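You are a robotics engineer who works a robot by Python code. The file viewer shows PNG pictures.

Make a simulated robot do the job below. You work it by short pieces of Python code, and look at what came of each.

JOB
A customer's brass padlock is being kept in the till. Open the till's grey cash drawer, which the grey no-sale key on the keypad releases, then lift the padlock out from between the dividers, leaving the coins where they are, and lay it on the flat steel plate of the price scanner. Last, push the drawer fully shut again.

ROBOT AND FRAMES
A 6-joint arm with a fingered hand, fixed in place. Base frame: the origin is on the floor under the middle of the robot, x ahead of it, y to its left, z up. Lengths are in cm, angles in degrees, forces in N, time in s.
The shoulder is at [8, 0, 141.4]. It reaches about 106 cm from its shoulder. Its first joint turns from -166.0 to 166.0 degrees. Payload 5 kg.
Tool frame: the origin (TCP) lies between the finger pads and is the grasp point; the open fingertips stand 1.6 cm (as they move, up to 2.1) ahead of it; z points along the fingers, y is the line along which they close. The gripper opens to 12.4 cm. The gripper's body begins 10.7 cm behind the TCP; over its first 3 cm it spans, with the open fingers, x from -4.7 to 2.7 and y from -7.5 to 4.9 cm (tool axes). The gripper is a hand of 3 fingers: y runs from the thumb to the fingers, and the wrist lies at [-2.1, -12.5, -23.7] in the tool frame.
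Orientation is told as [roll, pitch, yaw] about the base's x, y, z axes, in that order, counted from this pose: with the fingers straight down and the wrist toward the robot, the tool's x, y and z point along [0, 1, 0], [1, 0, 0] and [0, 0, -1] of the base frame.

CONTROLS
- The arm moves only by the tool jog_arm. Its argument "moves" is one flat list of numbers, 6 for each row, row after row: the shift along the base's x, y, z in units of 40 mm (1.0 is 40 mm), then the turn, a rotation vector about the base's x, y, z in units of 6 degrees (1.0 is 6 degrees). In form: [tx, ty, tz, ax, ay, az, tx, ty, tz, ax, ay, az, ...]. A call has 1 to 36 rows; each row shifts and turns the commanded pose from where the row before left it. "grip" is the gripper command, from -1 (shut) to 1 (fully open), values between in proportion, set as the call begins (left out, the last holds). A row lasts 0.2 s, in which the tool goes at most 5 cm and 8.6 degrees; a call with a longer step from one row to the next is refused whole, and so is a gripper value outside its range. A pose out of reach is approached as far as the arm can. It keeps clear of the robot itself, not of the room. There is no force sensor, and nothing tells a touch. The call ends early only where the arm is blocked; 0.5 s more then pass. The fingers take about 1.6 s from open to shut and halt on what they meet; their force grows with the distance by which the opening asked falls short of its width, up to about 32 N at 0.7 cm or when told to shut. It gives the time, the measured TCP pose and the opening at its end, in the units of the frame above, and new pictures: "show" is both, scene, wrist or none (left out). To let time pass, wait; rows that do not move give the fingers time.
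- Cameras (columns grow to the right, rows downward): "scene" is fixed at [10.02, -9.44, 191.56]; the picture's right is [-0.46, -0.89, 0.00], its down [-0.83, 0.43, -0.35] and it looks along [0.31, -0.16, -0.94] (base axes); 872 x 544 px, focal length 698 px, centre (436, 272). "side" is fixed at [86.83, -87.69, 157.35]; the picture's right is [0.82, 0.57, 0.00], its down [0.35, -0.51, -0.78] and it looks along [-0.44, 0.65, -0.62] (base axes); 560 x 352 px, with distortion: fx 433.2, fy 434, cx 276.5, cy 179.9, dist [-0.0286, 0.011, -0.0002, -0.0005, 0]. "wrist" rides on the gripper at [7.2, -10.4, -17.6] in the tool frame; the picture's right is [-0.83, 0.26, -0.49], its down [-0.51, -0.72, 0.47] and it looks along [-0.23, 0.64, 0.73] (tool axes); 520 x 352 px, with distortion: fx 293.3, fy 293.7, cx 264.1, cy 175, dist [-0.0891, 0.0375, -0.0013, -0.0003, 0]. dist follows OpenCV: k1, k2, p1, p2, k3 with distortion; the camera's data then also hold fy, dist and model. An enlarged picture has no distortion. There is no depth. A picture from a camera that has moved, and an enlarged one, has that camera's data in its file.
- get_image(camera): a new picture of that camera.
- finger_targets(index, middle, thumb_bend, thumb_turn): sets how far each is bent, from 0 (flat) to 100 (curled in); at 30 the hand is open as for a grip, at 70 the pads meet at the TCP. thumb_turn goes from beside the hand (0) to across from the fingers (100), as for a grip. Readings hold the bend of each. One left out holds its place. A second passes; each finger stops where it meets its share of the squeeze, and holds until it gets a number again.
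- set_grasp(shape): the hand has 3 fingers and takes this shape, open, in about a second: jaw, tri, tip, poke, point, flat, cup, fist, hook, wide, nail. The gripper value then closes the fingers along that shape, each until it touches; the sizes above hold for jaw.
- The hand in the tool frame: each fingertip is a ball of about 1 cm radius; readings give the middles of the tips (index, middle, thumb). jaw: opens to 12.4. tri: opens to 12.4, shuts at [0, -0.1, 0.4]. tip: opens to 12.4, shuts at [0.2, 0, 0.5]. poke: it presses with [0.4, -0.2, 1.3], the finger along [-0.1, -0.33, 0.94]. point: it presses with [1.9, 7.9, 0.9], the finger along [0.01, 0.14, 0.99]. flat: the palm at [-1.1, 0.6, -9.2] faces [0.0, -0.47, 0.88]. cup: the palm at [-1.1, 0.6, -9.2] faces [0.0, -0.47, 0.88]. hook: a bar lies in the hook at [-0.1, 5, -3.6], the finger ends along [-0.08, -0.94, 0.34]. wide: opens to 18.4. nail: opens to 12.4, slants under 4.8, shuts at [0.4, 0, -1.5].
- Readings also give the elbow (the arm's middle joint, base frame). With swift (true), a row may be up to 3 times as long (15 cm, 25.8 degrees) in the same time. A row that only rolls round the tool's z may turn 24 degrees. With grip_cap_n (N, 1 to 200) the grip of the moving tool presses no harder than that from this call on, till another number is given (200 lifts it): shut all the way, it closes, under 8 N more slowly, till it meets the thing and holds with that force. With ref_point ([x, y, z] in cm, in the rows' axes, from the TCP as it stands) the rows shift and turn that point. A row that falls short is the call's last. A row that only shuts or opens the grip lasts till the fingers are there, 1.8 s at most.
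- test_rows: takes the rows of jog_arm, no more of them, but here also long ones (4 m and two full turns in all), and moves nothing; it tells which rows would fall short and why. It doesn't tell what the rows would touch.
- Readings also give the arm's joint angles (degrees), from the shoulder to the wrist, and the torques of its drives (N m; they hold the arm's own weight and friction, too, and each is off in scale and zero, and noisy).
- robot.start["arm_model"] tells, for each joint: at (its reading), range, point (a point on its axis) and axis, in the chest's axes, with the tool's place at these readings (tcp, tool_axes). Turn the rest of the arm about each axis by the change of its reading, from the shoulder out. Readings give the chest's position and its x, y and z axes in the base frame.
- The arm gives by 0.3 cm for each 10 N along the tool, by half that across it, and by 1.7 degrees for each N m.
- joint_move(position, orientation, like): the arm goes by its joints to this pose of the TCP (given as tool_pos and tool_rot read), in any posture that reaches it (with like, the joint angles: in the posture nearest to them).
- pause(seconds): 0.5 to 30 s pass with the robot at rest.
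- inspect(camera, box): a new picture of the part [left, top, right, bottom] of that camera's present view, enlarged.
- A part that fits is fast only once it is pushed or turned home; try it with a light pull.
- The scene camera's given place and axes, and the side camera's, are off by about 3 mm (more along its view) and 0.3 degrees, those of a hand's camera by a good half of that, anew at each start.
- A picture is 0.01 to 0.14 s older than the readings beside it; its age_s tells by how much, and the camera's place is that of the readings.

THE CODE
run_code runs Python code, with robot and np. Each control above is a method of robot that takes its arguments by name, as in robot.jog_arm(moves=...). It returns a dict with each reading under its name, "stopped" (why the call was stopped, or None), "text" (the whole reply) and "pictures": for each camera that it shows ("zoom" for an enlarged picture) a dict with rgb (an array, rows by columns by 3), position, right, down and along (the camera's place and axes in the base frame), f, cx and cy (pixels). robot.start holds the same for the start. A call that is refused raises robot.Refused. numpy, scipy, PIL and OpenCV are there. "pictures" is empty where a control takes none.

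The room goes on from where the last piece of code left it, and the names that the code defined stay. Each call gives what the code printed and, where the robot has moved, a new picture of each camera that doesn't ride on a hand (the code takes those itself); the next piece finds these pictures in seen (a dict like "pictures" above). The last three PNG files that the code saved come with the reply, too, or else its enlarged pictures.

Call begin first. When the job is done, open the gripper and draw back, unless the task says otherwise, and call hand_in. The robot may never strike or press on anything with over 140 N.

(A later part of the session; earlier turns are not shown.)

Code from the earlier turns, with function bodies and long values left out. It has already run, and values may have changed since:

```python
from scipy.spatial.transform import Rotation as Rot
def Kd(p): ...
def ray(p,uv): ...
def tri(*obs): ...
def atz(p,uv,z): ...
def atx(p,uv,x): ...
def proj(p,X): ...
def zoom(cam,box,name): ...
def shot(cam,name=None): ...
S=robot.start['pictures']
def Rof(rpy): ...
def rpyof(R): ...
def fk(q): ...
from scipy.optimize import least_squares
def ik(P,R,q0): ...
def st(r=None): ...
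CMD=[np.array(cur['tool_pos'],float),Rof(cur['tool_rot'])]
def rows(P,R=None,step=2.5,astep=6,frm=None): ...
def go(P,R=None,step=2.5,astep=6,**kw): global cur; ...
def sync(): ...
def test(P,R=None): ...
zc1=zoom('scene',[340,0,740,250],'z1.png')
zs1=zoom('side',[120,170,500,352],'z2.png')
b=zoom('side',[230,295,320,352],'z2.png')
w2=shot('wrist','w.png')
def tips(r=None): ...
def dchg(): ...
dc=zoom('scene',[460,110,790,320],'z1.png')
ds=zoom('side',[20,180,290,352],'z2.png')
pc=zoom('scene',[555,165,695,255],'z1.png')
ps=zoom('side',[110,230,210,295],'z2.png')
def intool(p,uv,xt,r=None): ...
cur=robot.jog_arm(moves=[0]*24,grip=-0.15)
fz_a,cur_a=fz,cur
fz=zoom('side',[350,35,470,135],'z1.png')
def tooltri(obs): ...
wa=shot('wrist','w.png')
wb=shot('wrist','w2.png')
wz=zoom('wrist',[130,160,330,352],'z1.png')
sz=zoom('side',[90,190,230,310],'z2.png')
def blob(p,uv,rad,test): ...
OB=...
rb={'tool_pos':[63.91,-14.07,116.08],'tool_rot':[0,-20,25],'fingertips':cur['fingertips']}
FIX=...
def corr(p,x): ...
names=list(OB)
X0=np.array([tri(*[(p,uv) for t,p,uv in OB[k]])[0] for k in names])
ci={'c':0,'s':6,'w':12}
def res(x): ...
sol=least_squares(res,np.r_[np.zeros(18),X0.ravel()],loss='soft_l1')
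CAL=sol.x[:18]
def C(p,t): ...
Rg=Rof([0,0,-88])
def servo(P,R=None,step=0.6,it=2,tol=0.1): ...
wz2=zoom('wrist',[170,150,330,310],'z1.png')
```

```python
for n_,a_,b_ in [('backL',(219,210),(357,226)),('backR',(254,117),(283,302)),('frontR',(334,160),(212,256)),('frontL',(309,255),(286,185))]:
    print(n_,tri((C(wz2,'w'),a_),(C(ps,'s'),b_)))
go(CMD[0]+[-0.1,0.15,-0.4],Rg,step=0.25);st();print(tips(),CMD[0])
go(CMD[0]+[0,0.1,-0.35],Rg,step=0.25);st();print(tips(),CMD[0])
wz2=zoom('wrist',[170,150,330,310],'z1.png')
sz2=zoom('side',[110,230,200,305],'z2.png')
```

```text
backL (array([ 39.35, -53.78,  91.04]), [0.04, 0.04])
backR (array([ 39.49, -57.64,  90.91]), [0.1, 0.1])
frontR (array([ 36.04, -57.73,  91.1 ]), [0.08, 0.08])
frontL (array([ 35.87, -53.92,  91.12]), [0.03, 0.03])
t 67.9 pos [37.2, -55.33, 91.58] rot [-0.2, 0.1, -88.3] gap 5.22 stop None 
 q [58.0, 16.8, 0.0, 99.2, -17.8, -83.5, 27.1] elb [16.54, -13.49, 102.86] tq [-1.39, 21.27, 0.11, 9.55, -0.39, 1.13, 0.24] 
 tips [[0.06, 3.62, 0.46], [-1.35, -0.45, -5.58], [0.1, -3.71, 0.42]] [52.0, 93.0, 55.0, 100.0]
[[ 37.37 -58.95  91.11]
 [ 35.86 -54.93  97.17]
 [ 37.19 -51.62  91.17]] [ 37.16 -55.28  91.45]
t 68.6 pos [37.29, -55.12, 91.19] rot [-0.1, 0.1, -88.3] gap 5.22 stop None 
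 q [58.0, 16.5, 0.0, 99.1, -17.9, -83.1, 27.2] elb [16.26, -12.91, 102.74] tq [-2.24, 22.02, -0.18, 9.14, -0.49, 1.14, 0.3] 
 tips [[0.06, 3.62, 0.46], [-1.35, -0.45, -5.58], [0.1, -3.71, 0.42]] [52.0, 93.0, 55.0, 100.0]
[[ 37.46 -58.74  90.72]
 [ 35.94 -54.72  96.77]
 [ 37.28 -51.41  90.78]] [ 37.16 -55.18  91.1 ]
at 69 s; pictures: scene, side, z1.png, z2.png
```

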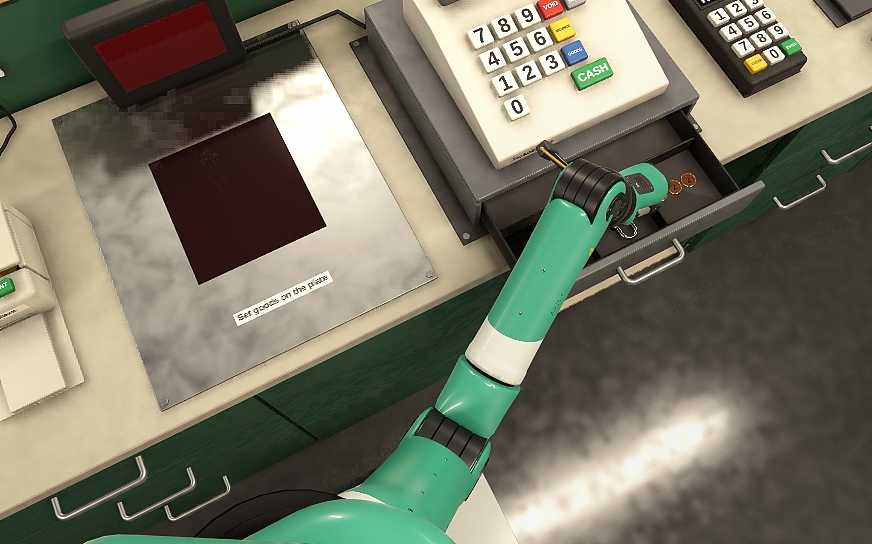

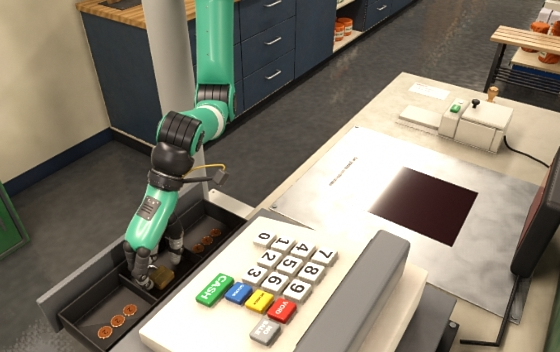

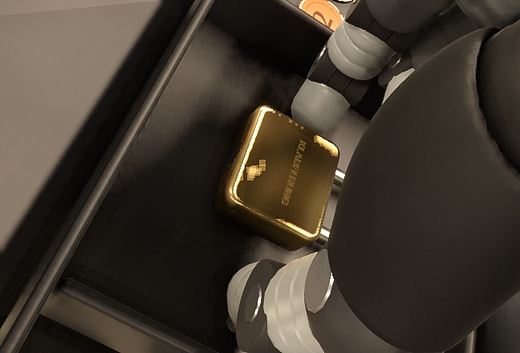

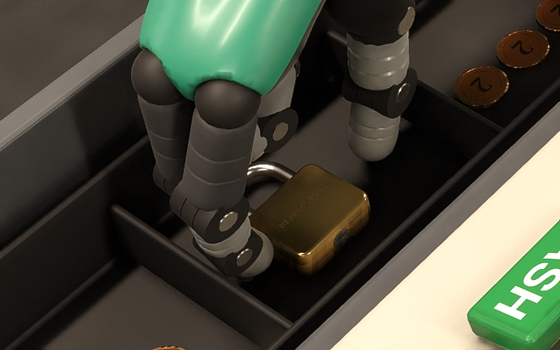

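```python
go(CMD[0]+[0,0.1,-0.25],Rg,step=0.25);st();print(tips(),CMD[0])
cur=robot.jog_arm(moves=[0]*6*8,grip=-1,grip_cap_n=15);st();print(tips())
wz2=zoom('wrist',[170,150,330,310],'z1.png')
sz2=zoom('side',[110,230,200,305],'z2.png')
```

```text
t 69.3 pos [37.12, -55.25, 90.98] rot [-0.1, 0.0, -88.4] gap 5.22 stop None 
 q [58.0, 16.3, 0.0, 99.0, -17.9, -82.7, 27.3] elb [16.26, -13.01, 102.88] tq [-1.12, 20.12, -0.23, 9.09, -0.4, 0.84, 0.19] 
 tips [[0.06, 3.62, 0.46], [-1.35, -0.45, -5.58], [0.1, -3.71, 0.42]] [52.0, 93.0, 55.0, 100.0]
[[ 37.28 -58.87  90.52]
 [ 35.77 -54.84  96.56]
 [ 37.12 -51.54  90.56]] [ 37.16 -55.08  90.85]
t 71.6 pos [37.21, -55.22, 90.98] rot [-0.1, 0.0, -88.4] gap 3.94 stop None 
 q [57.9, 16.3, 0.0, 99.0, -17.9, -82.7, 27.4] elb [16.45, -13.3, 102.45] tq [-1.62, 20.69, -0.29, 8.86, -0.34, 1.04, 0.23] 
 tips [[-0.08, 3.38, 0.39], [-1.29, -0.49, -6.5], [0.04, -2.19, 0.24]] [54.0, 98.0, 61.0, 100.0]
[[ 37.22 -58.6   90.59]
 [ 35.92 -54.77  97.48]
 [ 37.19 -53.03  90.74]]
at 72 s; pictures: scene, side, z1.png, z2.png
```

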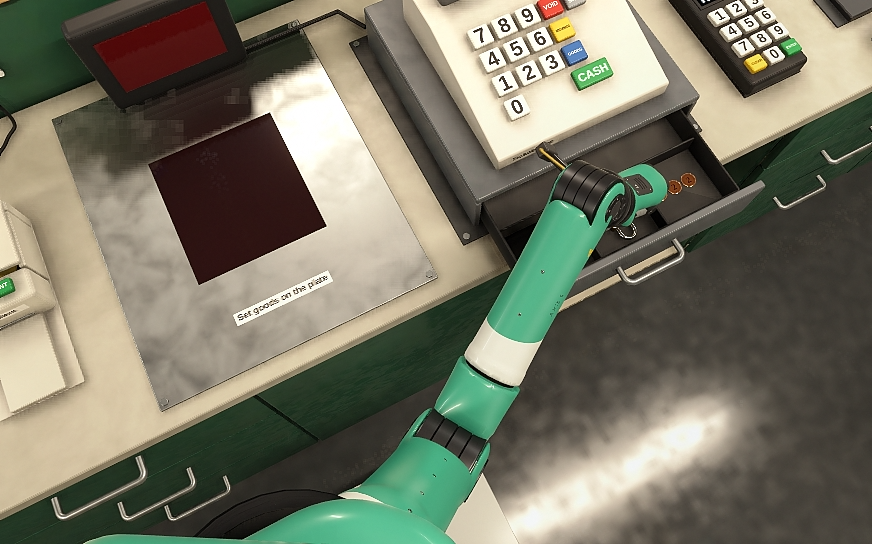

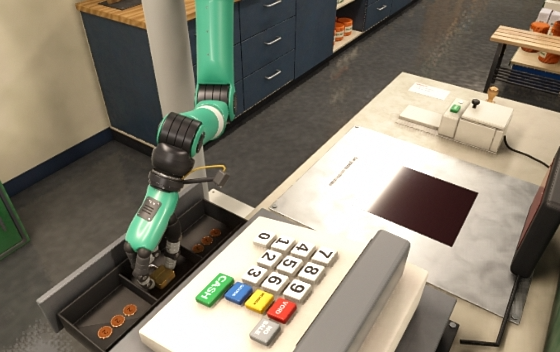

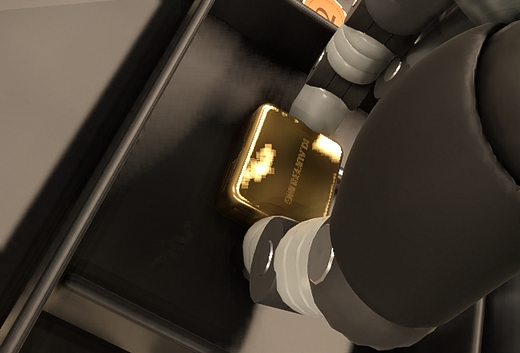

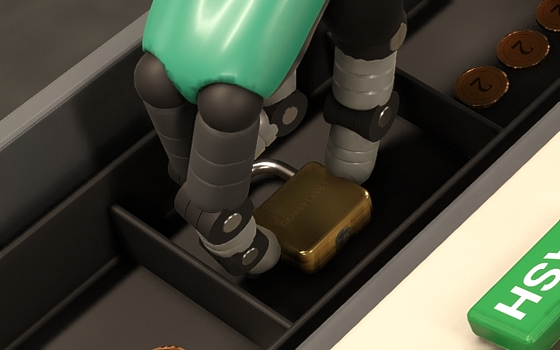

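```python
cur_grasp=cur
go(CMD[0]+[0.1,0.1,1.5],Rg,step=0.3);st();print(tips())
cur=robot.pause(seconds=1);st()
wz3=zoom('wrist',[170,150,330,310],'z1.png')
sz3=zoom('side',[110,230,200,305],'z2.png')
```

```text
t 73.1 pos [37.26, -55.07, 92.54] rot [-0.2, 0.1, -88.4] gap 3.94 stop None 
 q [57.9, 16.9, 0.0, 100.7, -17.8, -85.0, 26.7] elb [16.75, -13.45, 102.83] tq [-1.65, 22.67, -0.12, 9.76, -0.47, 1.13, 0.23] 
 tips [[-0.08, 3.38, 0.39], [-1.18, -0.28, -7.09], [0.04, -2.19, 0.24]] [55.0, 100.0, 61.0, 100.0]
[[ 37.27 -58.45  92.14]
 [ 36.1  -54.83  99.63]
 [ 37.24 -52.88  92.3 ]]
t 74.1 pos [37.27, -55.08, 92.55] rot [-0.1, 0.1, -88.4] gap 3.94 stop None 
 q [57.9, 16.9, 0.0, 100.6, -17.8, -85.0, 26.7] elb [16.51, -13.59, 102.49] tq [-1.73, 22.21, -0.18, 9.87, -0.48, 1.22, 0.26] 
 tips [[-0.08, 3.38, 0.39], [-1.18, -0.28, -7.09], [0.04, -2.19, 0.24]] [55.0, 100.0, 61.0, 100.0]
at 74 s; pictures: scene, side, z1.png, z2.png
```

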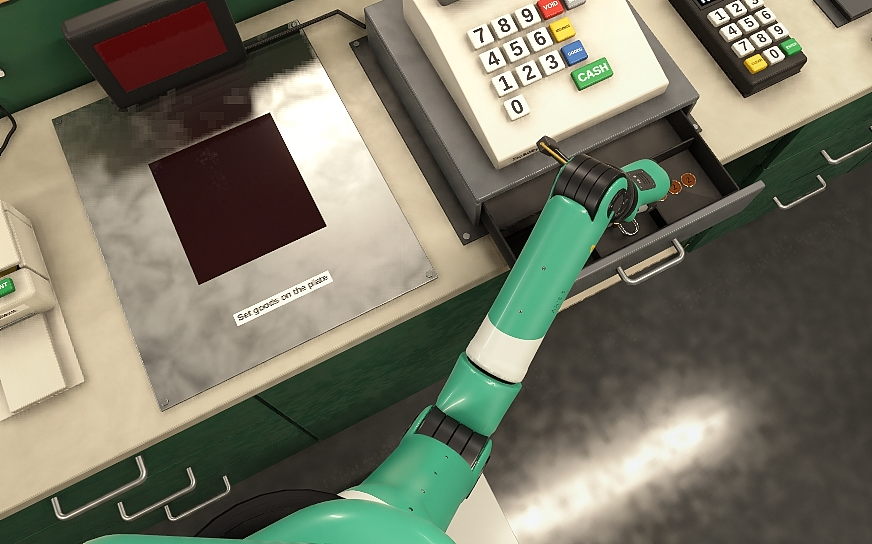

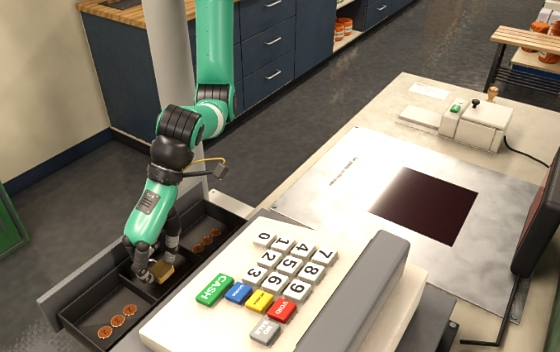

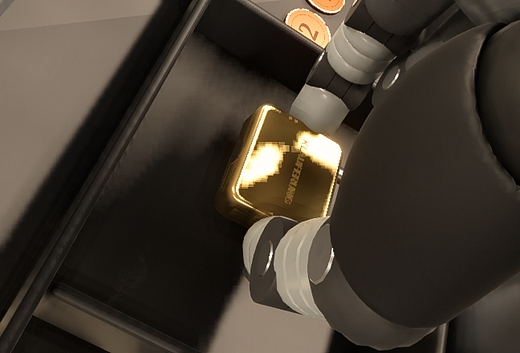

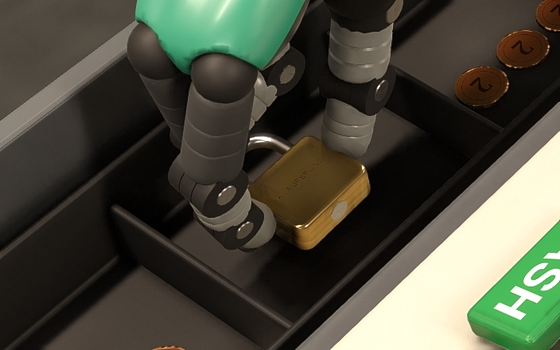

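```python
sc=C(S['scene'],'c')
for nm,uv in [('label',(234,314)),('label',(328,271)),('label',(238,326)),('win',(199,284)),('win',(326,226)),('win',(271,113)),('plate',(163,409)),('plate',(437,277)),('plate',(53,119))]:
    print(nm,atz(sc,uv,88.4))
print(tri((sc,(271,113)),(C(S['side'],'s'),(451,247))),tri((sc,(149,164)),(C(S['side'],'s'),(478,193))))
go([37.6,-55.0,96],Rg,step=0.7)
go([38.5,-54.5,103],Rg,step=1.0);st()
wz4=zoom('wrist',[170,150,330,310],'z1.png')
test([42,-30,103],[0,0,-50])
for P,r in [([42,-30,103],[0,0,-50]),([50,-15,101],[0,0,-20]),([56,-3,99],[0,0,0]),([56,-3,90],[0,0,0])]:
    q,e=ik(np.array(P),Rof(r),cur['joint angles']);print(P,r,q,round(e,2),'elb',fk(q)[2][3],'wr',fk(q)[2][5])
```

```text
label [51.2   5.09 88.4 ]
label [ 51.   -10.76  88.4 ]
label [49.12  5.25 88.4 ]
win [58.31  8.18 88.4 ]
win [ 58.23 -13.65  88.4 ]
win [ 81.95 -13.89  88.4 ]
plate [42.36 19.83 88.4 ]
plate [ 42.21 -25.63  88.4 ]
plate [98.08 19.93 88.4 ]
(array([ 81.75, -13.9 ,  88.6 ]), [0.06, 0.06]) (array([81.85,  8.  , 88.63]), [0.15, 0.15])
t 77.8 pos [38.44, -54.39, 103.29] rot [-0.2, 0.1, -88.4] gap 3.94 stop None 
 q [56.4, 24.2, 0.0, 108.2, -18.8, -99.4, 23.2] elb [19.48, -17.23, 105.41] tq [-1.4, 23.34, -0.25, 8.7, -0.37, 1.21, 0.22] 
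 tips [[-0.08, 3.38, 0.39], [-1.18, -0.28, -7.09], [0.04, -2.19, 0.24]] [55.0, 100.0, 61.0, 100.0]
every row is in reach
fingertips at the last pose, as now bent (base frame): [[44.1, -32.5, 102.9], [40.8, -30.6, 110.3], [40.6, -28.3, 102.9]]
[42, -30, 103] [0, 0, -50] [  41.79    3.83    0.    137.89   -5.11 -104.94    5.26] 0.0 elb [ 13.02  -4.56 100.32] wr [ 32.34 -21.82 126.75]
[50, -15, 101] [0, 0, -20] [  23.22    0.88    0.    137.18    1.97 -101.09   -2.19] 0.0 elb [ 12.23  -1.89 100.02] wr [ 37.55 -12.74 124.75]
[56, -3, 99] [0, 0, 0] [  8.12   3.47   0.   130.06   4.91 -96.78  -5.92] 0.0 elb [ 14.41  -0.99 100.27] wr [ 43.53  -5.14 122.75]
[56, -3, 90] [0, 0, 0] [  8.12  -3.26   0.   121.55   4.93 -81.59  -7.22] 0.0 elb [ 9.58 -0.3  99.8 ] wr [ 43.53  -5.14 113.75]
at 78 s; pictures: scene, side, z1.png
```

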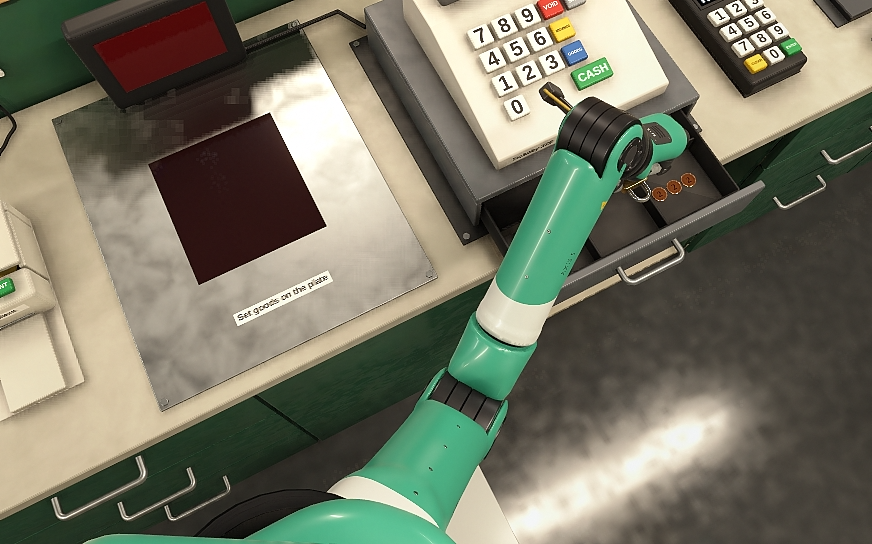

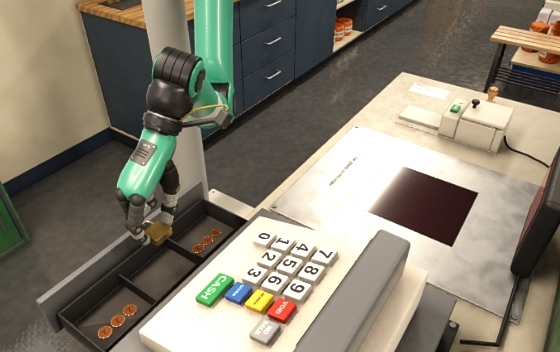

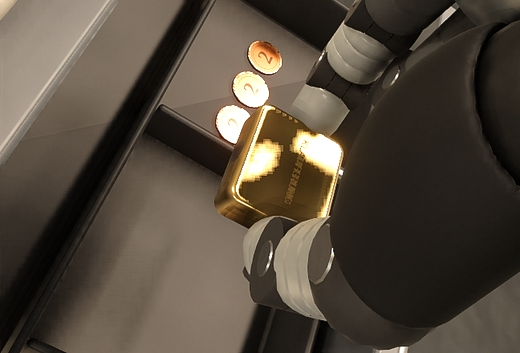

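```python
path=[([42,-32,103],[0,0,-65]),([49,-20,99],[0,0,-65]),([54.7,-7,94],[0,0,-70]),([54.7,-7,90],[0,0,-70])]
allr=[];frm=[CMD[0].copy(),CMD[1].copy()];q=cur['joint angles']
for P,r in path:
    q,e=ik(np.array(P),Rof(r),q);print(P,r,q,round(e,2),'elb',fk(q)[2][3],'wr',fk(q)[2][5])
    allr+=rows(P,Rof(r),4,8,frm);frm=[np.array(P,float),Rof(r)]
print(robot.test_rows(moves=[float(x) for r in allr for x in r])['text'])
print('pole',tri((C(S['side'],'s'),(248,212)),(sc,(458,443))))
```

```text
[42, -32, 103] [0, 0, -65] [  38.79    5.87    0.    135.27  -16.09 -106.44   16.8 ] 0.0 elb [ 14.38  -5.2  100.58] wr [ 34.79 -21.6  126.75]
[49, -20, 99] [0, 0, -65] [  15.75    2.5     0.    131.23  -28.25 -105.56   34.63] 0.0 elb [ 13.56  -1.64 100.17] wr [ 41.79  -9.6  122.75]
[54.7, -7, 94] [0, 0, -70] [  -5.74    5.42    0.    118.47  -38.04 -108.8    58.2 ] 0.0 elb [ 15.83   0.71 100.52] wr [ 48.43   3.99 117.75]
[54.7, -7, 90] [0, 0, -70] [  -5.74    3.05    0.    114.52  -36.91 -103.79   62.21] 0.0 elb [ 14.14   0.54 100.23] wr [ 48.43   3.99 113.75]
every row is in reach
fingertips at the last pose, as now bent (base frame): [[55.8, -10.1, 89.9], [53.4, -7.2, 97.3], [54.0, -4.9, 89.9]]
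pole (array([ 22.49, -15.69,  68.82]), [3.67, 3.67])
at 78 s; pictures: scene, side
```

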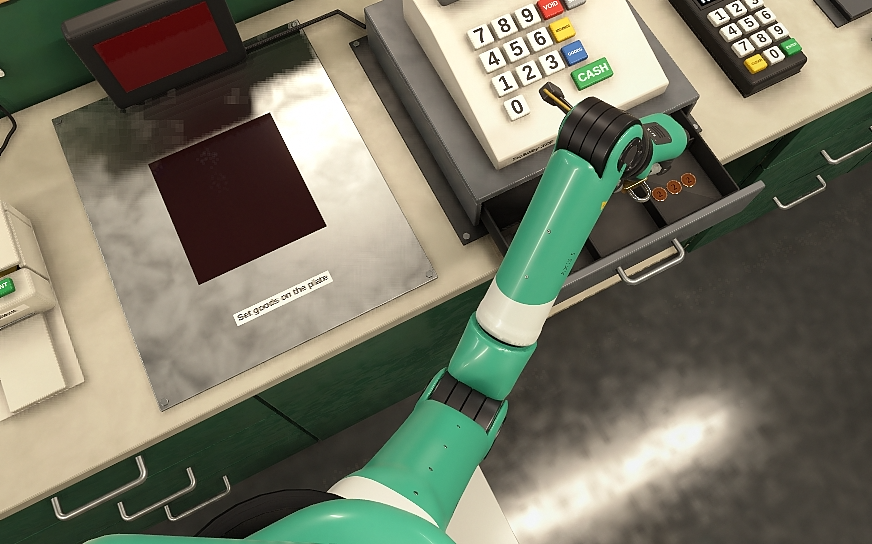

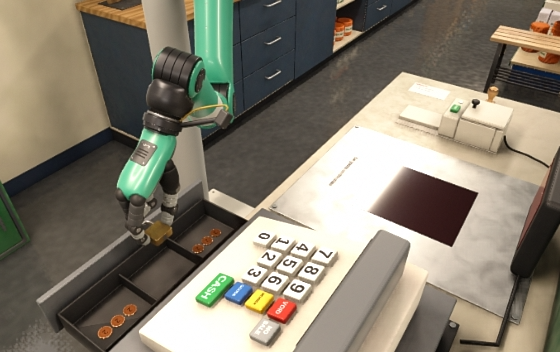

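```python
go([42,-32,103],[0,0,-60],step=1.5,astep=3)
go([49,-20,100],[0,0,-35],step=1.5,astep=3)
Rl=Rof([0,0,-10])
go([54.2,-4,94],Rl,step=1.5,astep=3);st()
wz5=zoom('wrist',[170,150,330,310],'z1.png')
sz5=zoom('side',[300,90,430,200],'z2.png')
w5=shot('wrist','w.png')
```

```text
t 86.8 pos [54.32, -3.97, 94.21] rot [0.1, 0.1, -10.4] gap 3.93 stop None 
 q [6.6, -3.2, 0.0, 128.9, -2.2, -88.9, 3.2] elb [9.45, -0.0, 99.55] tq [-1.27, 12.62, -0.04, 9.75, 0.21, 1.31, 0.27] 
 tips [[-0.08, 3.38, 0.39], [-1.18, -0.28, -7.09], [0.14, -2.18, 0.28]] [55.0, 100.0, 61.0, 100.0]
at 87 s; pictures: scene, side, z1.png, z2.png, w.png
```

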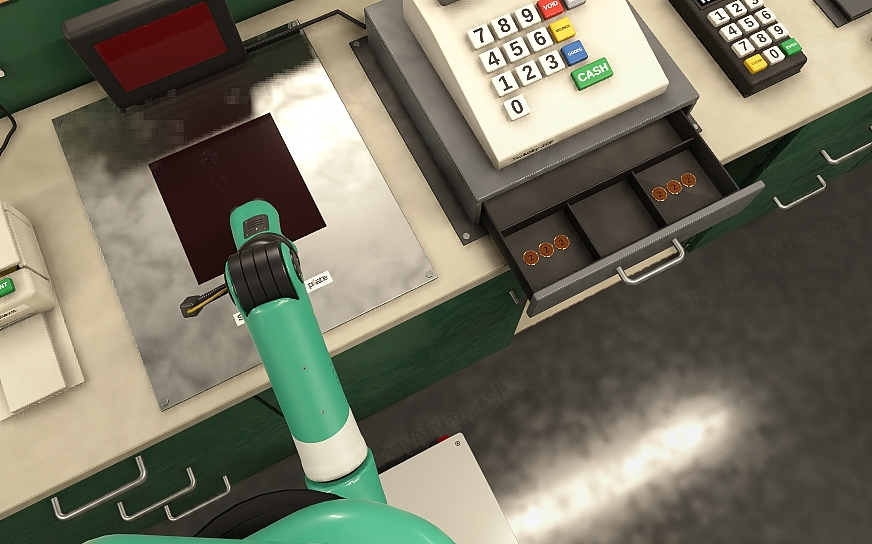

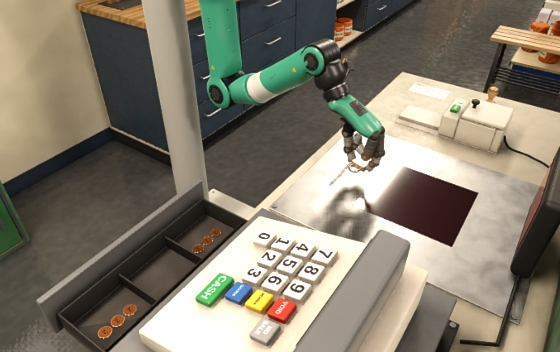

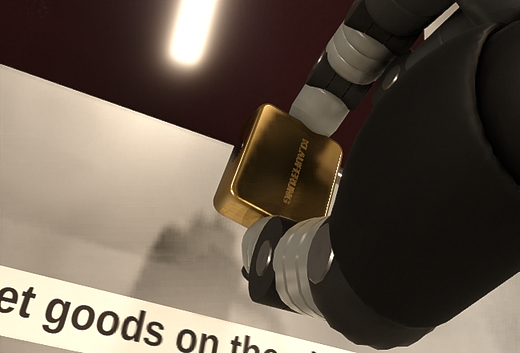

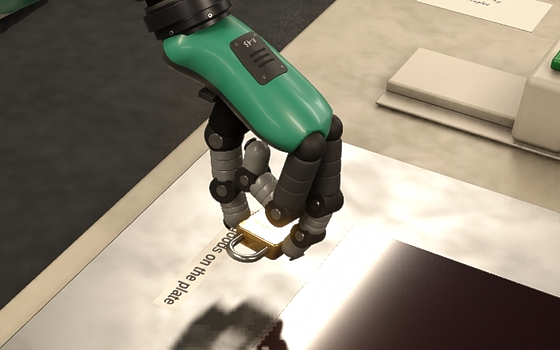

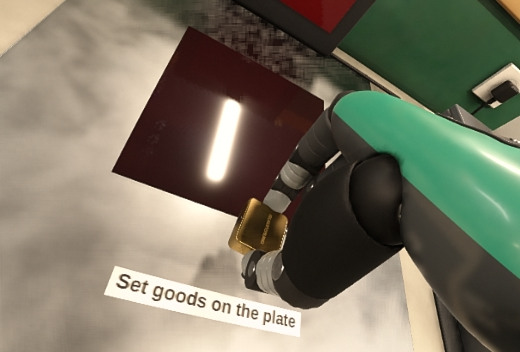

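```python
for a_,b_ in [((111,171),(199,284)),((189,26),(149,164)),((115,266),(234,314)),((104,294),(238,326))]:
    print(tri((C(w5,'w'),a_),(sc,b_)))
print(tri((C(w5,'w'),(111,171)),(C(sz5,'s'),(393,239))))
go([54.2,-4,91.0],Rl,step=0.6);st()
for z in [90.5,90.2,90.0]:
    go([54.2,-4,z],Rl,step=0.25);print(z,cur['tool_pos'],cur['tool_rot'],cur['joint torques'],cur['fingertips'])
wz6=zoom('wrist',[170,150,330,310],'z1.png')
sz6=zoom('side',[320,140,400,205],'z2.png')
```

```text
(array([57.89,  8.02, 89.3 ]), [0.01, 0.01])
(array([81.88,  8.01, 88.81]), [0.05, 0.05])
(array([51.16,  5.06, 88.53]), [0.01, 0.01])
(array([49.15,  5.15, 88.5 ]), [0.11, 0.11])
(array([60.24,  8.96, 86.95]), [1.12, 1.12])
t 88.3 pos [54.22, -4.05, 91.38] rot [0.0, -0.1, -10.1] gap 3.93 stop None 
 q [6.7, -5.4, 0.0, 126.1, -2.0, -83.7, 2.9] elb [8.19, -0.17, 99.93] tq [-1.35, 12.13, -0.08, 9.54, 0.2, 1.43, 0.22] 
 tips [[-0.08, 3.38, 0.39], [-1.18, -0.28, -7.09], [0.14, -2.18, 0.28]] [55.0, 100.0, 61.0, 100.0]
90.5 [54.18, -3.96, 90.85] [0.0, -0.1, -10.1] [-1.2, 11.42, 0.17, 9.9, 0.18, 1.37, 0.26] [[-0.08, 3.38, 0.39], [-1.18, -0.28, -7.09], [0.14, -2.18, 0.28]]
90.2 [54.32, -3.95, 90.48] [0.0, -0.1, -10.1] [-1.7, 11.43, -0.19, 9.94, 0.15, 1.36, 0.24] [[-0.08, 3.38, 0.39], [-1.18, -0.28, -7.09], [0.14, -2.18, 0.28]]
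90.0 [54.25, -4.0, 90.15] [0.0, 0.0, -10.1] [-1.79, 11.4, -0.15, 10.26, 0.16, 1.35, 0.25] [[0.15, 3.2, 0.4], [-1.18, -0.28, -7.09], [-0.1, -2.33, 0.32]]
at 90 s; pictures: scene, side, z1.png, z2.png
```

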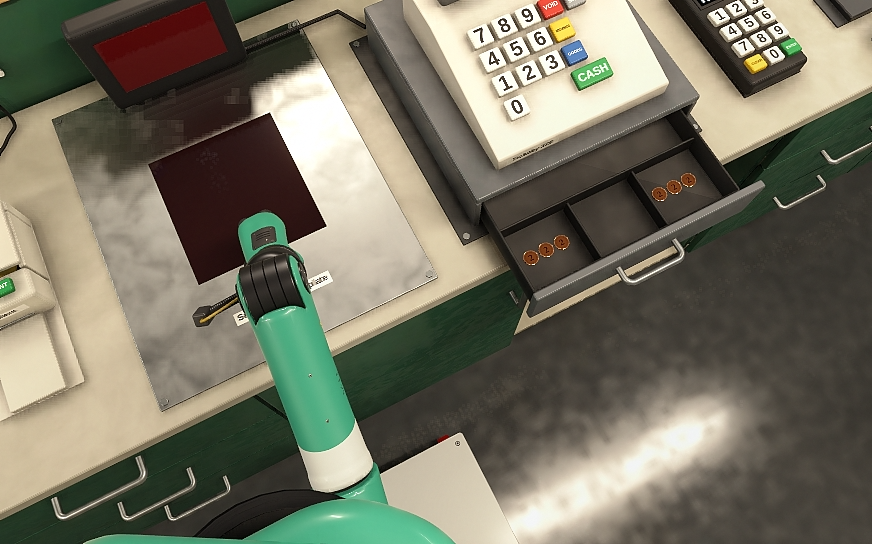

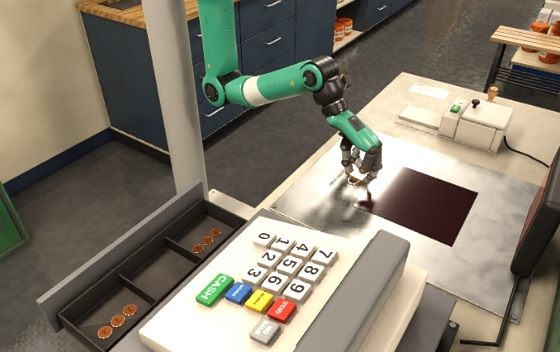

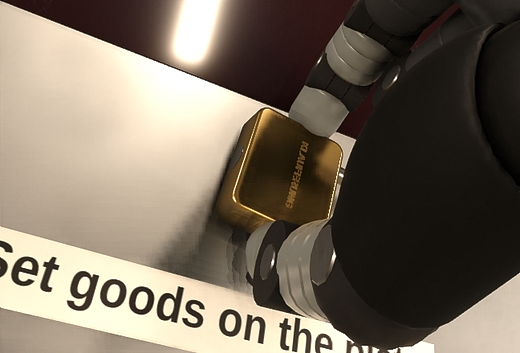

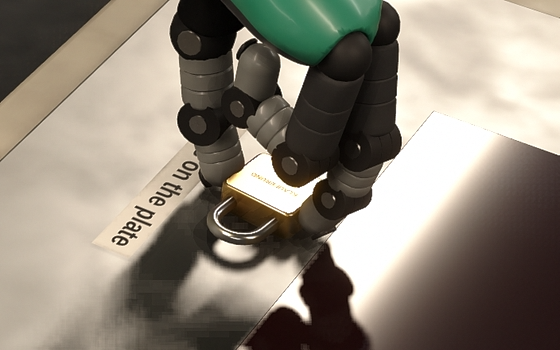

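```python
for z in [89.8,89.65]:
    go([54.2,-4,z],Rl,step=0.2);print(z,cur['tool_pos'],cur['tool_rot'],cur['joint torques'],cur['fingertips'])
wz6=zoom('wrist',[170,150,330,310],'z1.png')
sz6=zoom('side',[320,140,400,205],'z2.png')
```

```text
89.8 [54.13, -3.91, 90.12] [0.1, -0.1, -10.1] [-1.53, 11.2, -0.2, 9.47, 0.24, 1.09, 0.22] [[0.15, 3.2, 0.4], [-1.18, -0.28, -7.09], [-0.14, -2.19, 0.34]]
89.65 [54.13, -3.91, 90.11] [0.1, -0.1, -10.0] [-1.28, 9.78, -0.02, 7.74, 0.26, 1.08, 0.2] [[0.15, 3.2, 0.4], [-1.18, -0.28, -7.09], [0.03, -2.26, 0.28]]
at 92 s; pictures: scene, side, z1.png, z2.png
```

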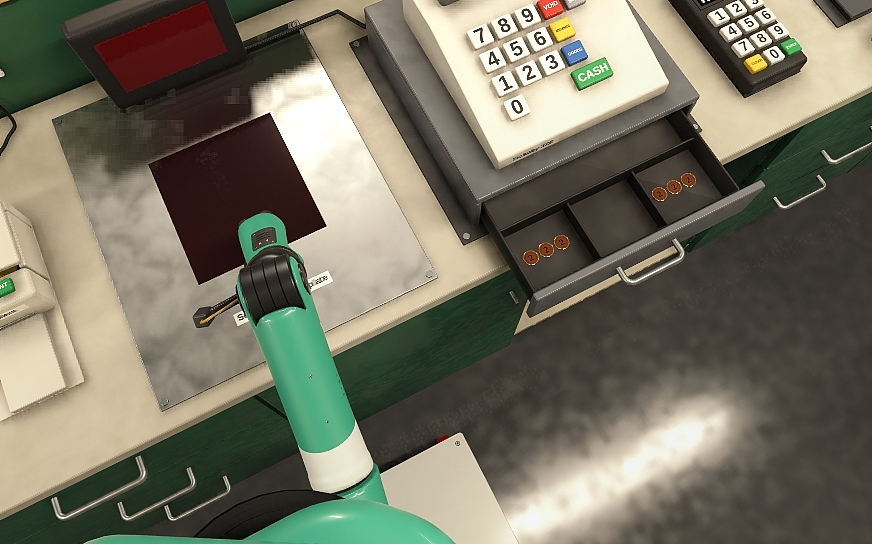

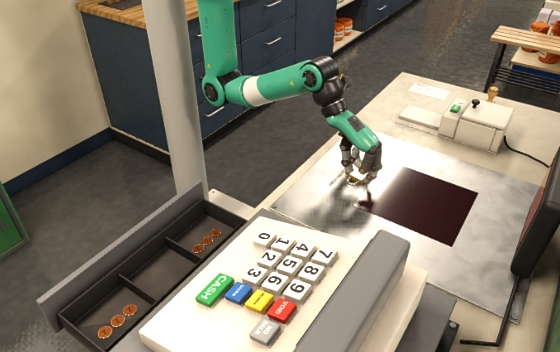

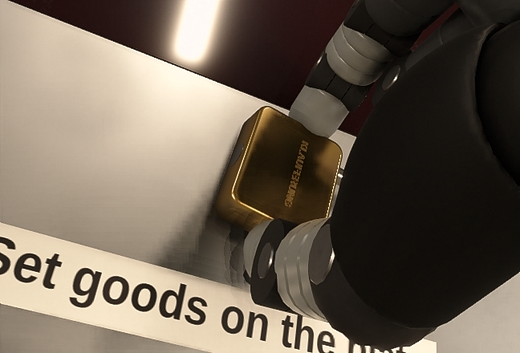

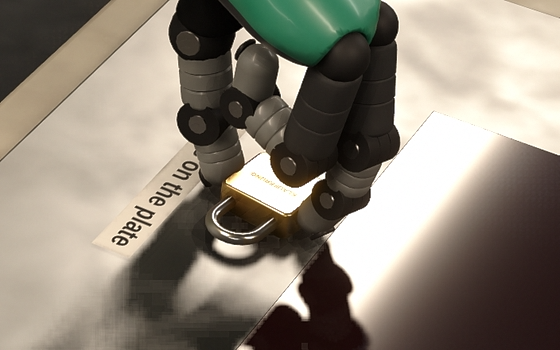

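```python
go([54.2,-4,90.0],Rl,step=0.2)
cur=robot.jog_arm(moves=[0]*6*6,grip=0.1);st()
go([54.2,-4,93],Rl,step=0.6)
go([54.2,-4,103],Rl,step=2);st()
wz6=zoom('wrist',[130,150,330,350],'z1.png')
sz6=zoom('side',[320,140,400,205],'z2.png')
dcc=C(dc,'c');dsc=C(ds,'s')
print('front top R',tri((dcc,(795,190)),(dsc,(44,247))))
for nm,uv in [('TL outer',(205,484)),('TR outer',(798,193)),('TL inner',(199,474)),('TR inner',(787,183))]: print(nm,atz(dcc,uv,97.6))
for nm,uv in [('h root L',(420,412)),('h root R',(566,340)),('bottom L',(189,537))]: print(nm,atx(dcc,uv,30.0))
print(atz(dcc,(450,447),93.3),atz(dcc,(583,380),93.3))
z1c=C(zc1,'c')
print('shut',atz(z1c,(311,450),97.6),atz(z1c,(792,226),97.6),'box',atz(z1c,(301,440),97.6),atz(z1c,(782,212),97.6))
```

```text
t 94.7 pos [54.21, -3.89, 90.27] rot [0.0, -0.1, -10.1] gap 6.77 stop None 
 q [6.6, -6.1, 0.0, 124.9, -2.1, -81.8, 3.1] elb [7.64, 0.07, 99.86] tq [-1.7, 10.78, 0.03, 9.27, 0.11, 1.18, 0.22] 
 tips [[0.06, 4.42, 0.42], [-1.35, -0.41, -5.73], [-0.03, -4.51, 0.32]] [47.0, 93.0, 48.0, 100.0]
t 97.6 pos [54.2, -3.87, 103.33] rot [0.1, -0.2, -10.1] gap 6.77 stop None 
 q [6.6, 5.6, 0.0, 136.6, -2.1, -105.0, 2.2] elb [15.83, -0.98, 100.55] tq [-1.83, 14.48, -0.05, 6.87, 0.05, 1.09, 0.23] 
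 tips [[0.06, 4.42, 0.42], [-1.35, -0.41, -5.73], [-0.03, -4.51, 0.32]] [47.0, 93.0, 48.0, 100.0]
front top R (array([ 30.13, -74.51,  97.73]), [0.11, 0.11])
TL outer [ 30.24 -35.3   97.6 ]
TR outer [ 29.87 -74.75  97.6 ]
TL inner [ 30.89 -35.3   97.6 ]
TR inner [ 30.69 -74.57  97.6 ]
h root L [ 30.   -51.28  89.63]
h root R [ 30.   -61.98  89.11]
bottom L [ 30.   -35.58  87.41]
[ 26.65 -50.17  93.3 ] [ 26.6  -59.31  93.3 ]
shut [ 46.08 -35.28  97.6 ] [ 45.8  -74.66  97.6 ] box [ 47.05 -35.03  97.6 ] [ 47.12 -74.69  97.6 ]
at 98 s; pictures: scene, side, z1.png, z2.png
```

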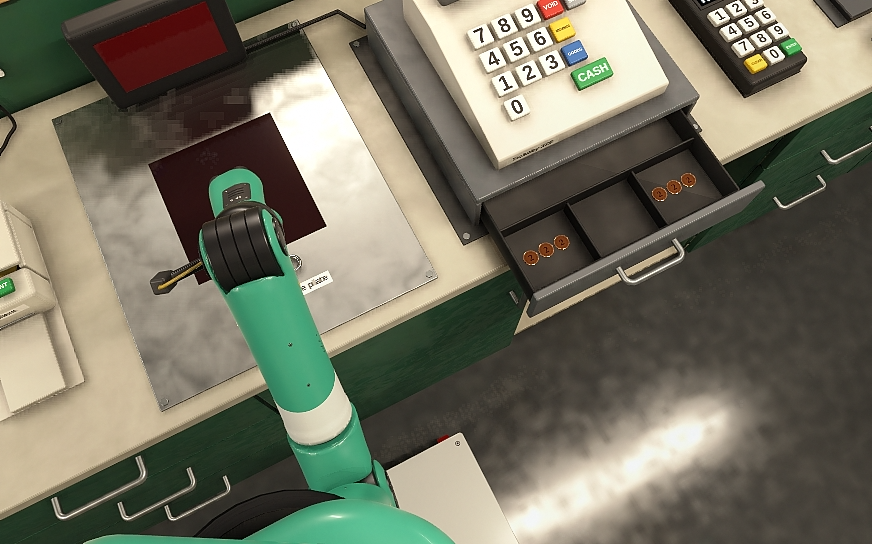

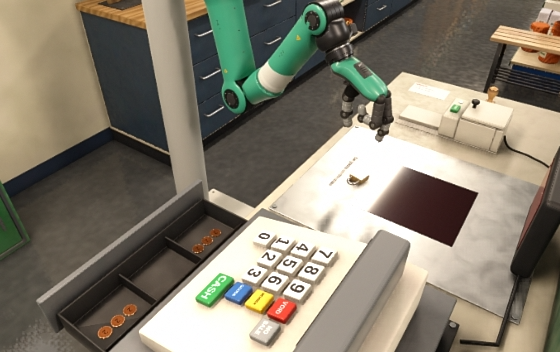

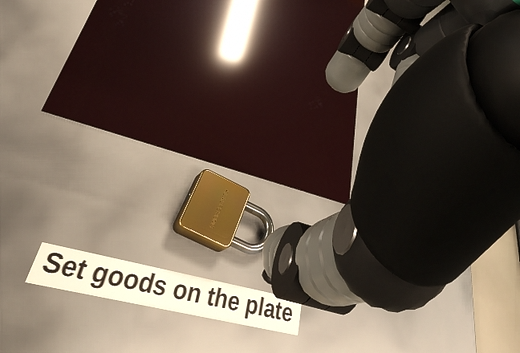

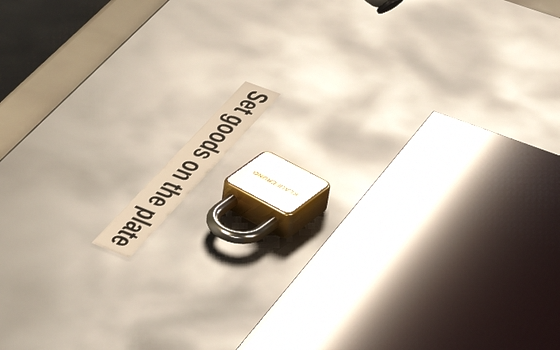

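```python
q=cur['joint angles']
for r in [[0,-60,0],[0,-60,-25],[0,-45,-20],[0,-50,0]]:
  for P in [[24,-44,106],[24,-44,94],[35,-44,94],[45,-44,94]]:
    q1,e=ik(np.array(P),Rof(r),[70,10,0,120,30,-60,-40]);print(P,r,q1,round(e,2),'elb',fk(q1)[2][3],'wr',fk(q1)[2][5])
```

```text
[24, -44, 106] [0, -60, 0] [ 103.21    9.53    0.     95.75  100.39 -100.76  -72.93] 0.0 elb [  5.54 -10.56 101.19] wr [ -2.81 -46.14 107.07]
[24, -44, 94] [0, -60, 0] [ 103.22    9.59    0.     77.02   96.38 -103.51  -91.83] 0.0 elb [  5.53 -10.6  101.2 ] wr [ -2.81 -46.14  95.07]
[35, -44, 94] [0, -60, 0] [ 89.77   7.74   0.    79.38  96.99 -90.12 -92.89] 0.0 elb [  8.04  -9.58 100.87] wr [  8.19 -46.14  95.07]
[45, -44, 94] [0, -60, 0] [ 77.54   9.38   0.    77.29  97.87 -78.06 -94.92] 0.0 elb [ 10.31 -10.49 101.16] wr [ 18.19 -46.14  95.07]
[24, -44, 106] [0, -60, -25] [104.93  -6.2    0.   113.7   93.74 -78.34 -73.5 ] 0.0 elb [ 8.15  0.45 99.77] wr [ -1.2  -34.61 107.07]
[24, -44, 94] [0, -60, -25] [104.93  -6.78   0.    95.6   97.3  -80.15 -92.43] 0.0 elb [ 8.25  0.86 99.78] wr [ -1.2  -34.61  95.07]
[35, -44, 94] [0, -60, -25] [ 87.04  -8.37   0.    97.13  98.55 -62.44 -95.09] 0.0 elb [ 7.89  2.05 99.82] wr [  9.8  -34.61  95.07]
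[45, -44, 94] [0, -60, -25] [ 71.15  -5.75   0.    94.59 100.73 -46.76 -98.25] 0.0 elb [ 7.93  0.13 99.77] wr [ 19.8  -34.61  95.07]
[24, -44, 106] [0, -45, -20] [103.34  -0.01   0.   118.4   79.79 -88.   -60.97] 0.0 elb [ 7.09 -3.91 99.96] wr [ -0.8  -37.25 113.97]
[24, -44, 94] [0, -45, -20] [103.34  -3.72   0.   103.24  80.96 -84.82 -79.61] 0.0 elb [ 7.72 -1.29 99.79] wr [ -0.8  -37.25 101.97]
[35, -44, 94] [0, -45, -20] [ 86.64  -5.05   0.   104.59  77.44 -68.64 -76.42] 0.0 elb [ 8.02 -0.36 99.77] wr [ 10.2  -37.25 101.97]
[45, -44, 94] [0, -45, -20] [ 71.85  -2.46   0.   101.92  73.01 -54.52 -72.3 ] 0.0 elb [ 8.68 -2.14 99.83] wr [ 20.2  -37.25 101.97]
[24, -44, 106] [0, -50, 0] [ 102.51   10.75    0.    101.52   91.96 -102.71  -67.84] 0.0 elb [  5.49 -11.43 101.43] wr [ -2.21 -46.14 111.71]
[24, -44, 94] [0, -50, 0] [ 102.51    8.71    0.     85.37   87.83 -102.68  -86.49] 0.0 elb [  5.8  -10.03 101.04] wr [ -2.21 -46.14  99.71]
[35, -44, 94] [0, -50, 0] [ 89.04   7.12   0.    87.37  86.92 -89.27 -85.46] 0.0 elb [  8.16  -9.15 100.77] wr [  8.79 -46.14  99.71]
[45, -44, 94] [0, -50, 0] [ 76.84   8.89   0.    85.15  85.98 -77.1  -85.17] 0.0 elb [ 10.35 -10.12 101.07] wr [ 18.79 -46.14  99.71]
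at 98 s; pictures: none, as the robot has not moved
```

```python
cur=robot.set_grasp(shape='poke')
cur=robot.jog_arm(moves=[0]*6,grip_cap_n=200)
path=[([50,-20,107],[0,-20,0]),([36,-40,108],[0,-45,0]),([24,-44,106],[0,-55,0]),([24,-44,94],[0,-55,0])]
allr=[];frm=[CMD[0].copy(),CMD[1].copy()]
for P,r in path:
    allr+=rows(P,Rof(r),4,8,frm);frm=[np.array(P,float),Rof(r)]
t=robot.test_rows(moves=[float(x) for r in allr for x in r])['text'];print(t)
if t.startswith('every'):
    for P,r in path[:3]: go(P,r,step=2.5,astep=4)
    st()
w7=shot('wrist','w.png')
```

```text
every row is in reach
fingertips at the last pose, as now bent (base frame): [[24.4, -43.5, 94.2], [19.2, -45.3, 97.1], [19.7, -43.1, 96.8]]
t 106.0 pos [24.02, -44.08, 106.17] rot [0.2, -55.1, -0.3] gap 0.0 stop None 
 q [103.1, 10.2, 0.0, 99.0, 96.3, -101.4, -69.8] elb [5.47, -11.16, 101.19] tq [-1.47, 17.51, -0.13, 7.62, 2.0, 0.59, 0.29] 
 tips [[0.51, 0.09, 0.39], [-1.31, -0.37, -5.63], [0.92, -0.38, -4.92]] [71.0, 93.0, 100.0, 100.0]
at 106 s; pictures: scene, side, w.png
```

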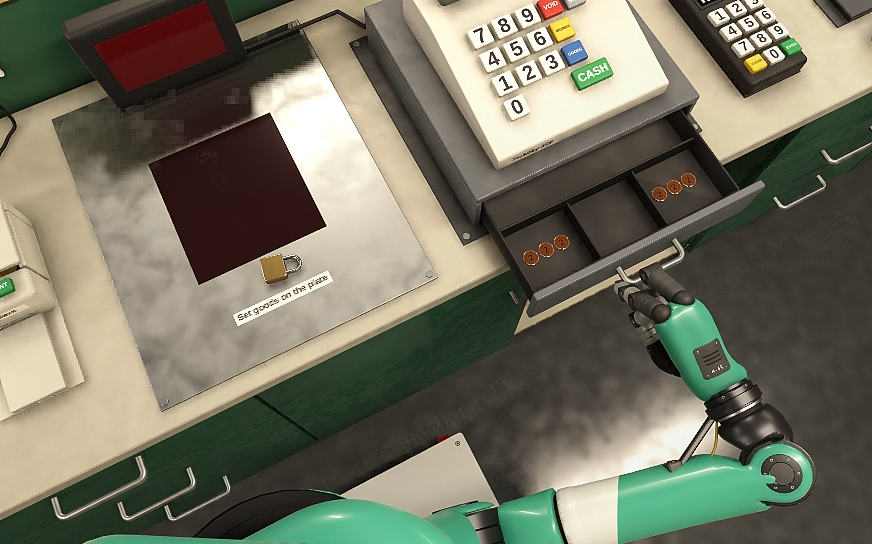

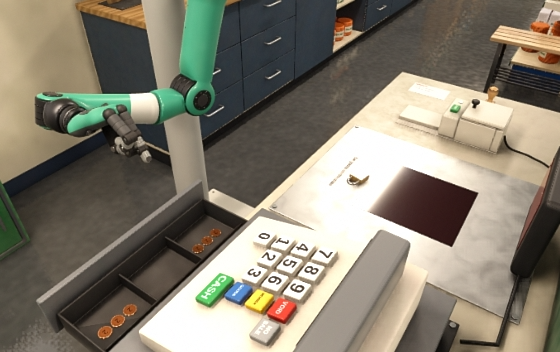

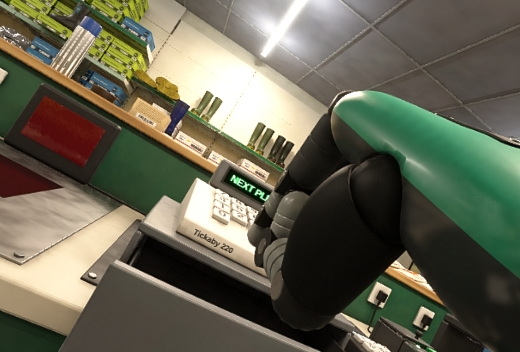

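```python
Rd=Rof([0,-55,0])
go([24,-44,94],Rd,step=2);st()
go([27.5,-44,94],Rd,step=1.0);st()
w8=shot('wrist','w.png')
go([31,-44,94],Rd,step=0.3);st()
zoom('scene',[460,110,790,340],'z1.png');
```

```text
t 107.6 pos [23.88, -44.06, 94.33] rot [0.2, -55.2, -0.3] gap 0.0 stop None 
 q [103.1, 9.2, 0.0, 81.7, 92.5, -102.9, -88.5] elb [5.74, -10.2, 101.06] tq [-2.0, 16.96, -0.21, 8.09, 1.97, -0.01, 0.35] 
 tips [[0.51, 0.09, 0.39], [-1.31, -0.37, -5.63], [0.92, -0.38, -4.92]] [71.0, 93.0, 100.0, 100.0]
t 108.9 pos [27.41, -43.98, 94.2] rot [0.2, -55.0, -0.3] gap 0.0 stop None 
 q [98.8, 8.0, 0.0, 83.4, 92.2, -98.6, -88.2] elb [6.68, -9.28, 100.85] tq [-1.51, 16.18, -0.05, 7.6, 2.1, -0.03, 0.3] 
 tips [[0.51, 0.09, 0.39], [-1.31, -0.37, -5.63], [0.92, -0.38, -4.92]] [71.0, 93.0, 100.0, 100.0]
t 111.8 pos [30.86, -43.92, 94.2] rot [0.1, -55.0, -0.3] gap 0.0 stop None 
 q [94.5, 7.5, 0.0, 83.9, 92.1, -94.3, -88.4] elb [7.36, -9.16, 100.69] tq [-2.05, 15.76, -0.27, 8.06, 2.24, 0.01, 0.28] 
 tips [[0.4, 0.12, 0.45], [-1.31, -0.37, -5.63], [0.92, -0.38, -4.92]] [71.0, 93.0, 100.0, 100.0]
at 112 s; pictures: scene, side, w.png, z1.png
```

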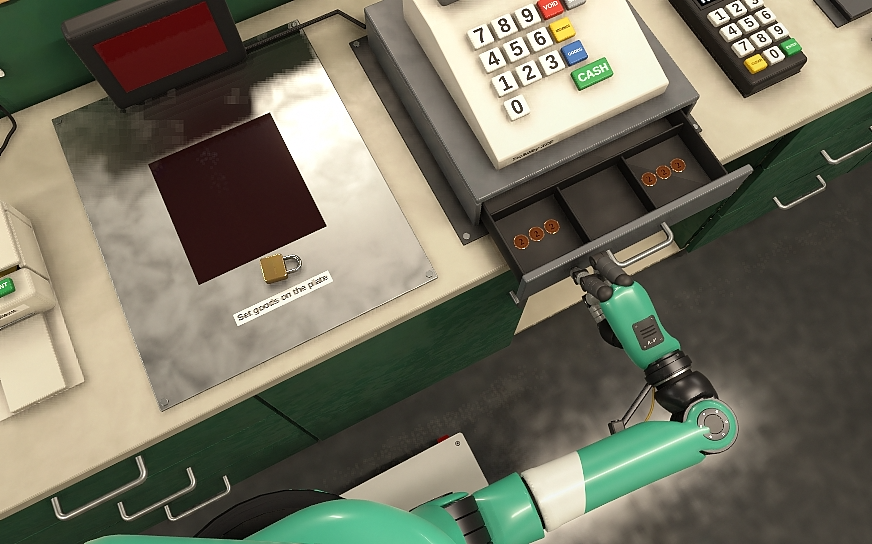

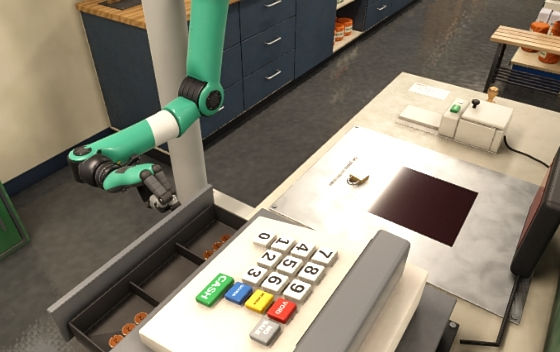

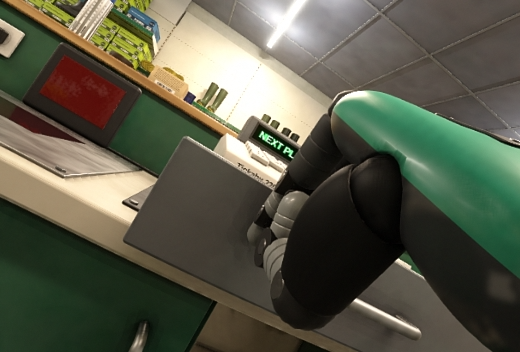

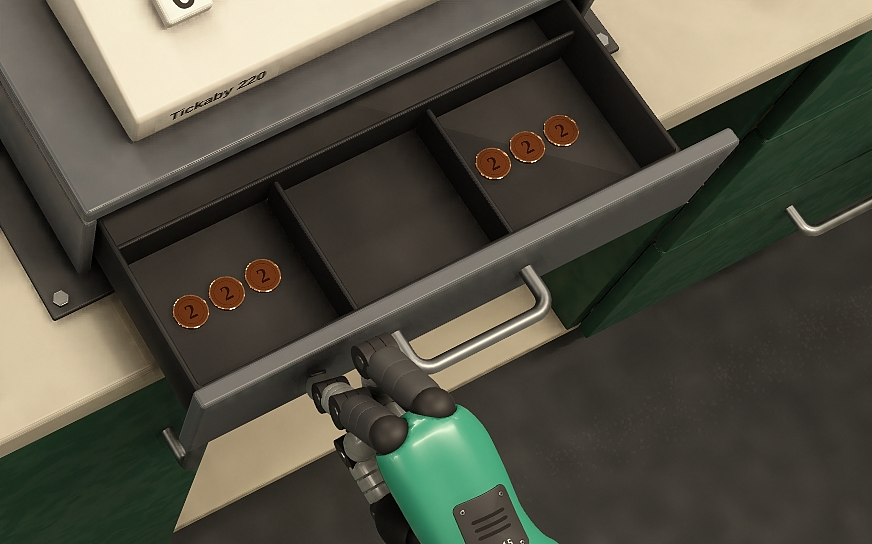

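```python
zz=C(robot.inspect(camera='scene',box=[460,110,790,340])['pictures']['zoom'],'c')
print(atz(zz,(738,138),97.6),atz(zz,(726,128),97.6))
go([37,-44,94],Rd,step=0.5);st()
go([43,-44,94],Rd,step=0.5);st()
zd=zoom('scene',[340,0,740,250],'z1.png')
```

```text
[ 32.94 -74.75  97.6 ] [ 33.88 -74.5   97.6 ]
t 114.5 pos [36.93, -43.98, 94.24] rot [0.2, -55.0, -0.3] gap 0.0 stop None 
 q [87.1, 7.3, 0.0, 84.2, 91.9, -86.9, -88.5] elb [8.5, -9.15, 100.86] tq [-2.3, 16.05, -0.14, 8.75, 2.2, -0.04, 0.36] 
 tips [[0.4, 0.12, 0.45], [-1.31, -0.37, -5.63], [0.92, -0.38, -4.92]] [71.0, 93.0, 100.0, 100.0]
t 117.4 pos [42.96, -44.03, 94.19] rot [0.2, -55.0, -0.3] gap 0.0 stop None 
 q [79.7, 8.4, 0.0, 82.7, 91.8, -79.5, -89.2] elb [9.73, -9.66, 101.02] tq [-1.77, 16.85, -0.1, 8.96, 2.28, 0.04, 0.26] 
 tips [[0.4, 0.12, 0.45], [-1.31, -0.37, -5.63], [0.86, -0.46, -5.06]] [71.0, 93.0, 100.0, 100.0]
at 117 s; pictures: scene, side, z1.png
```

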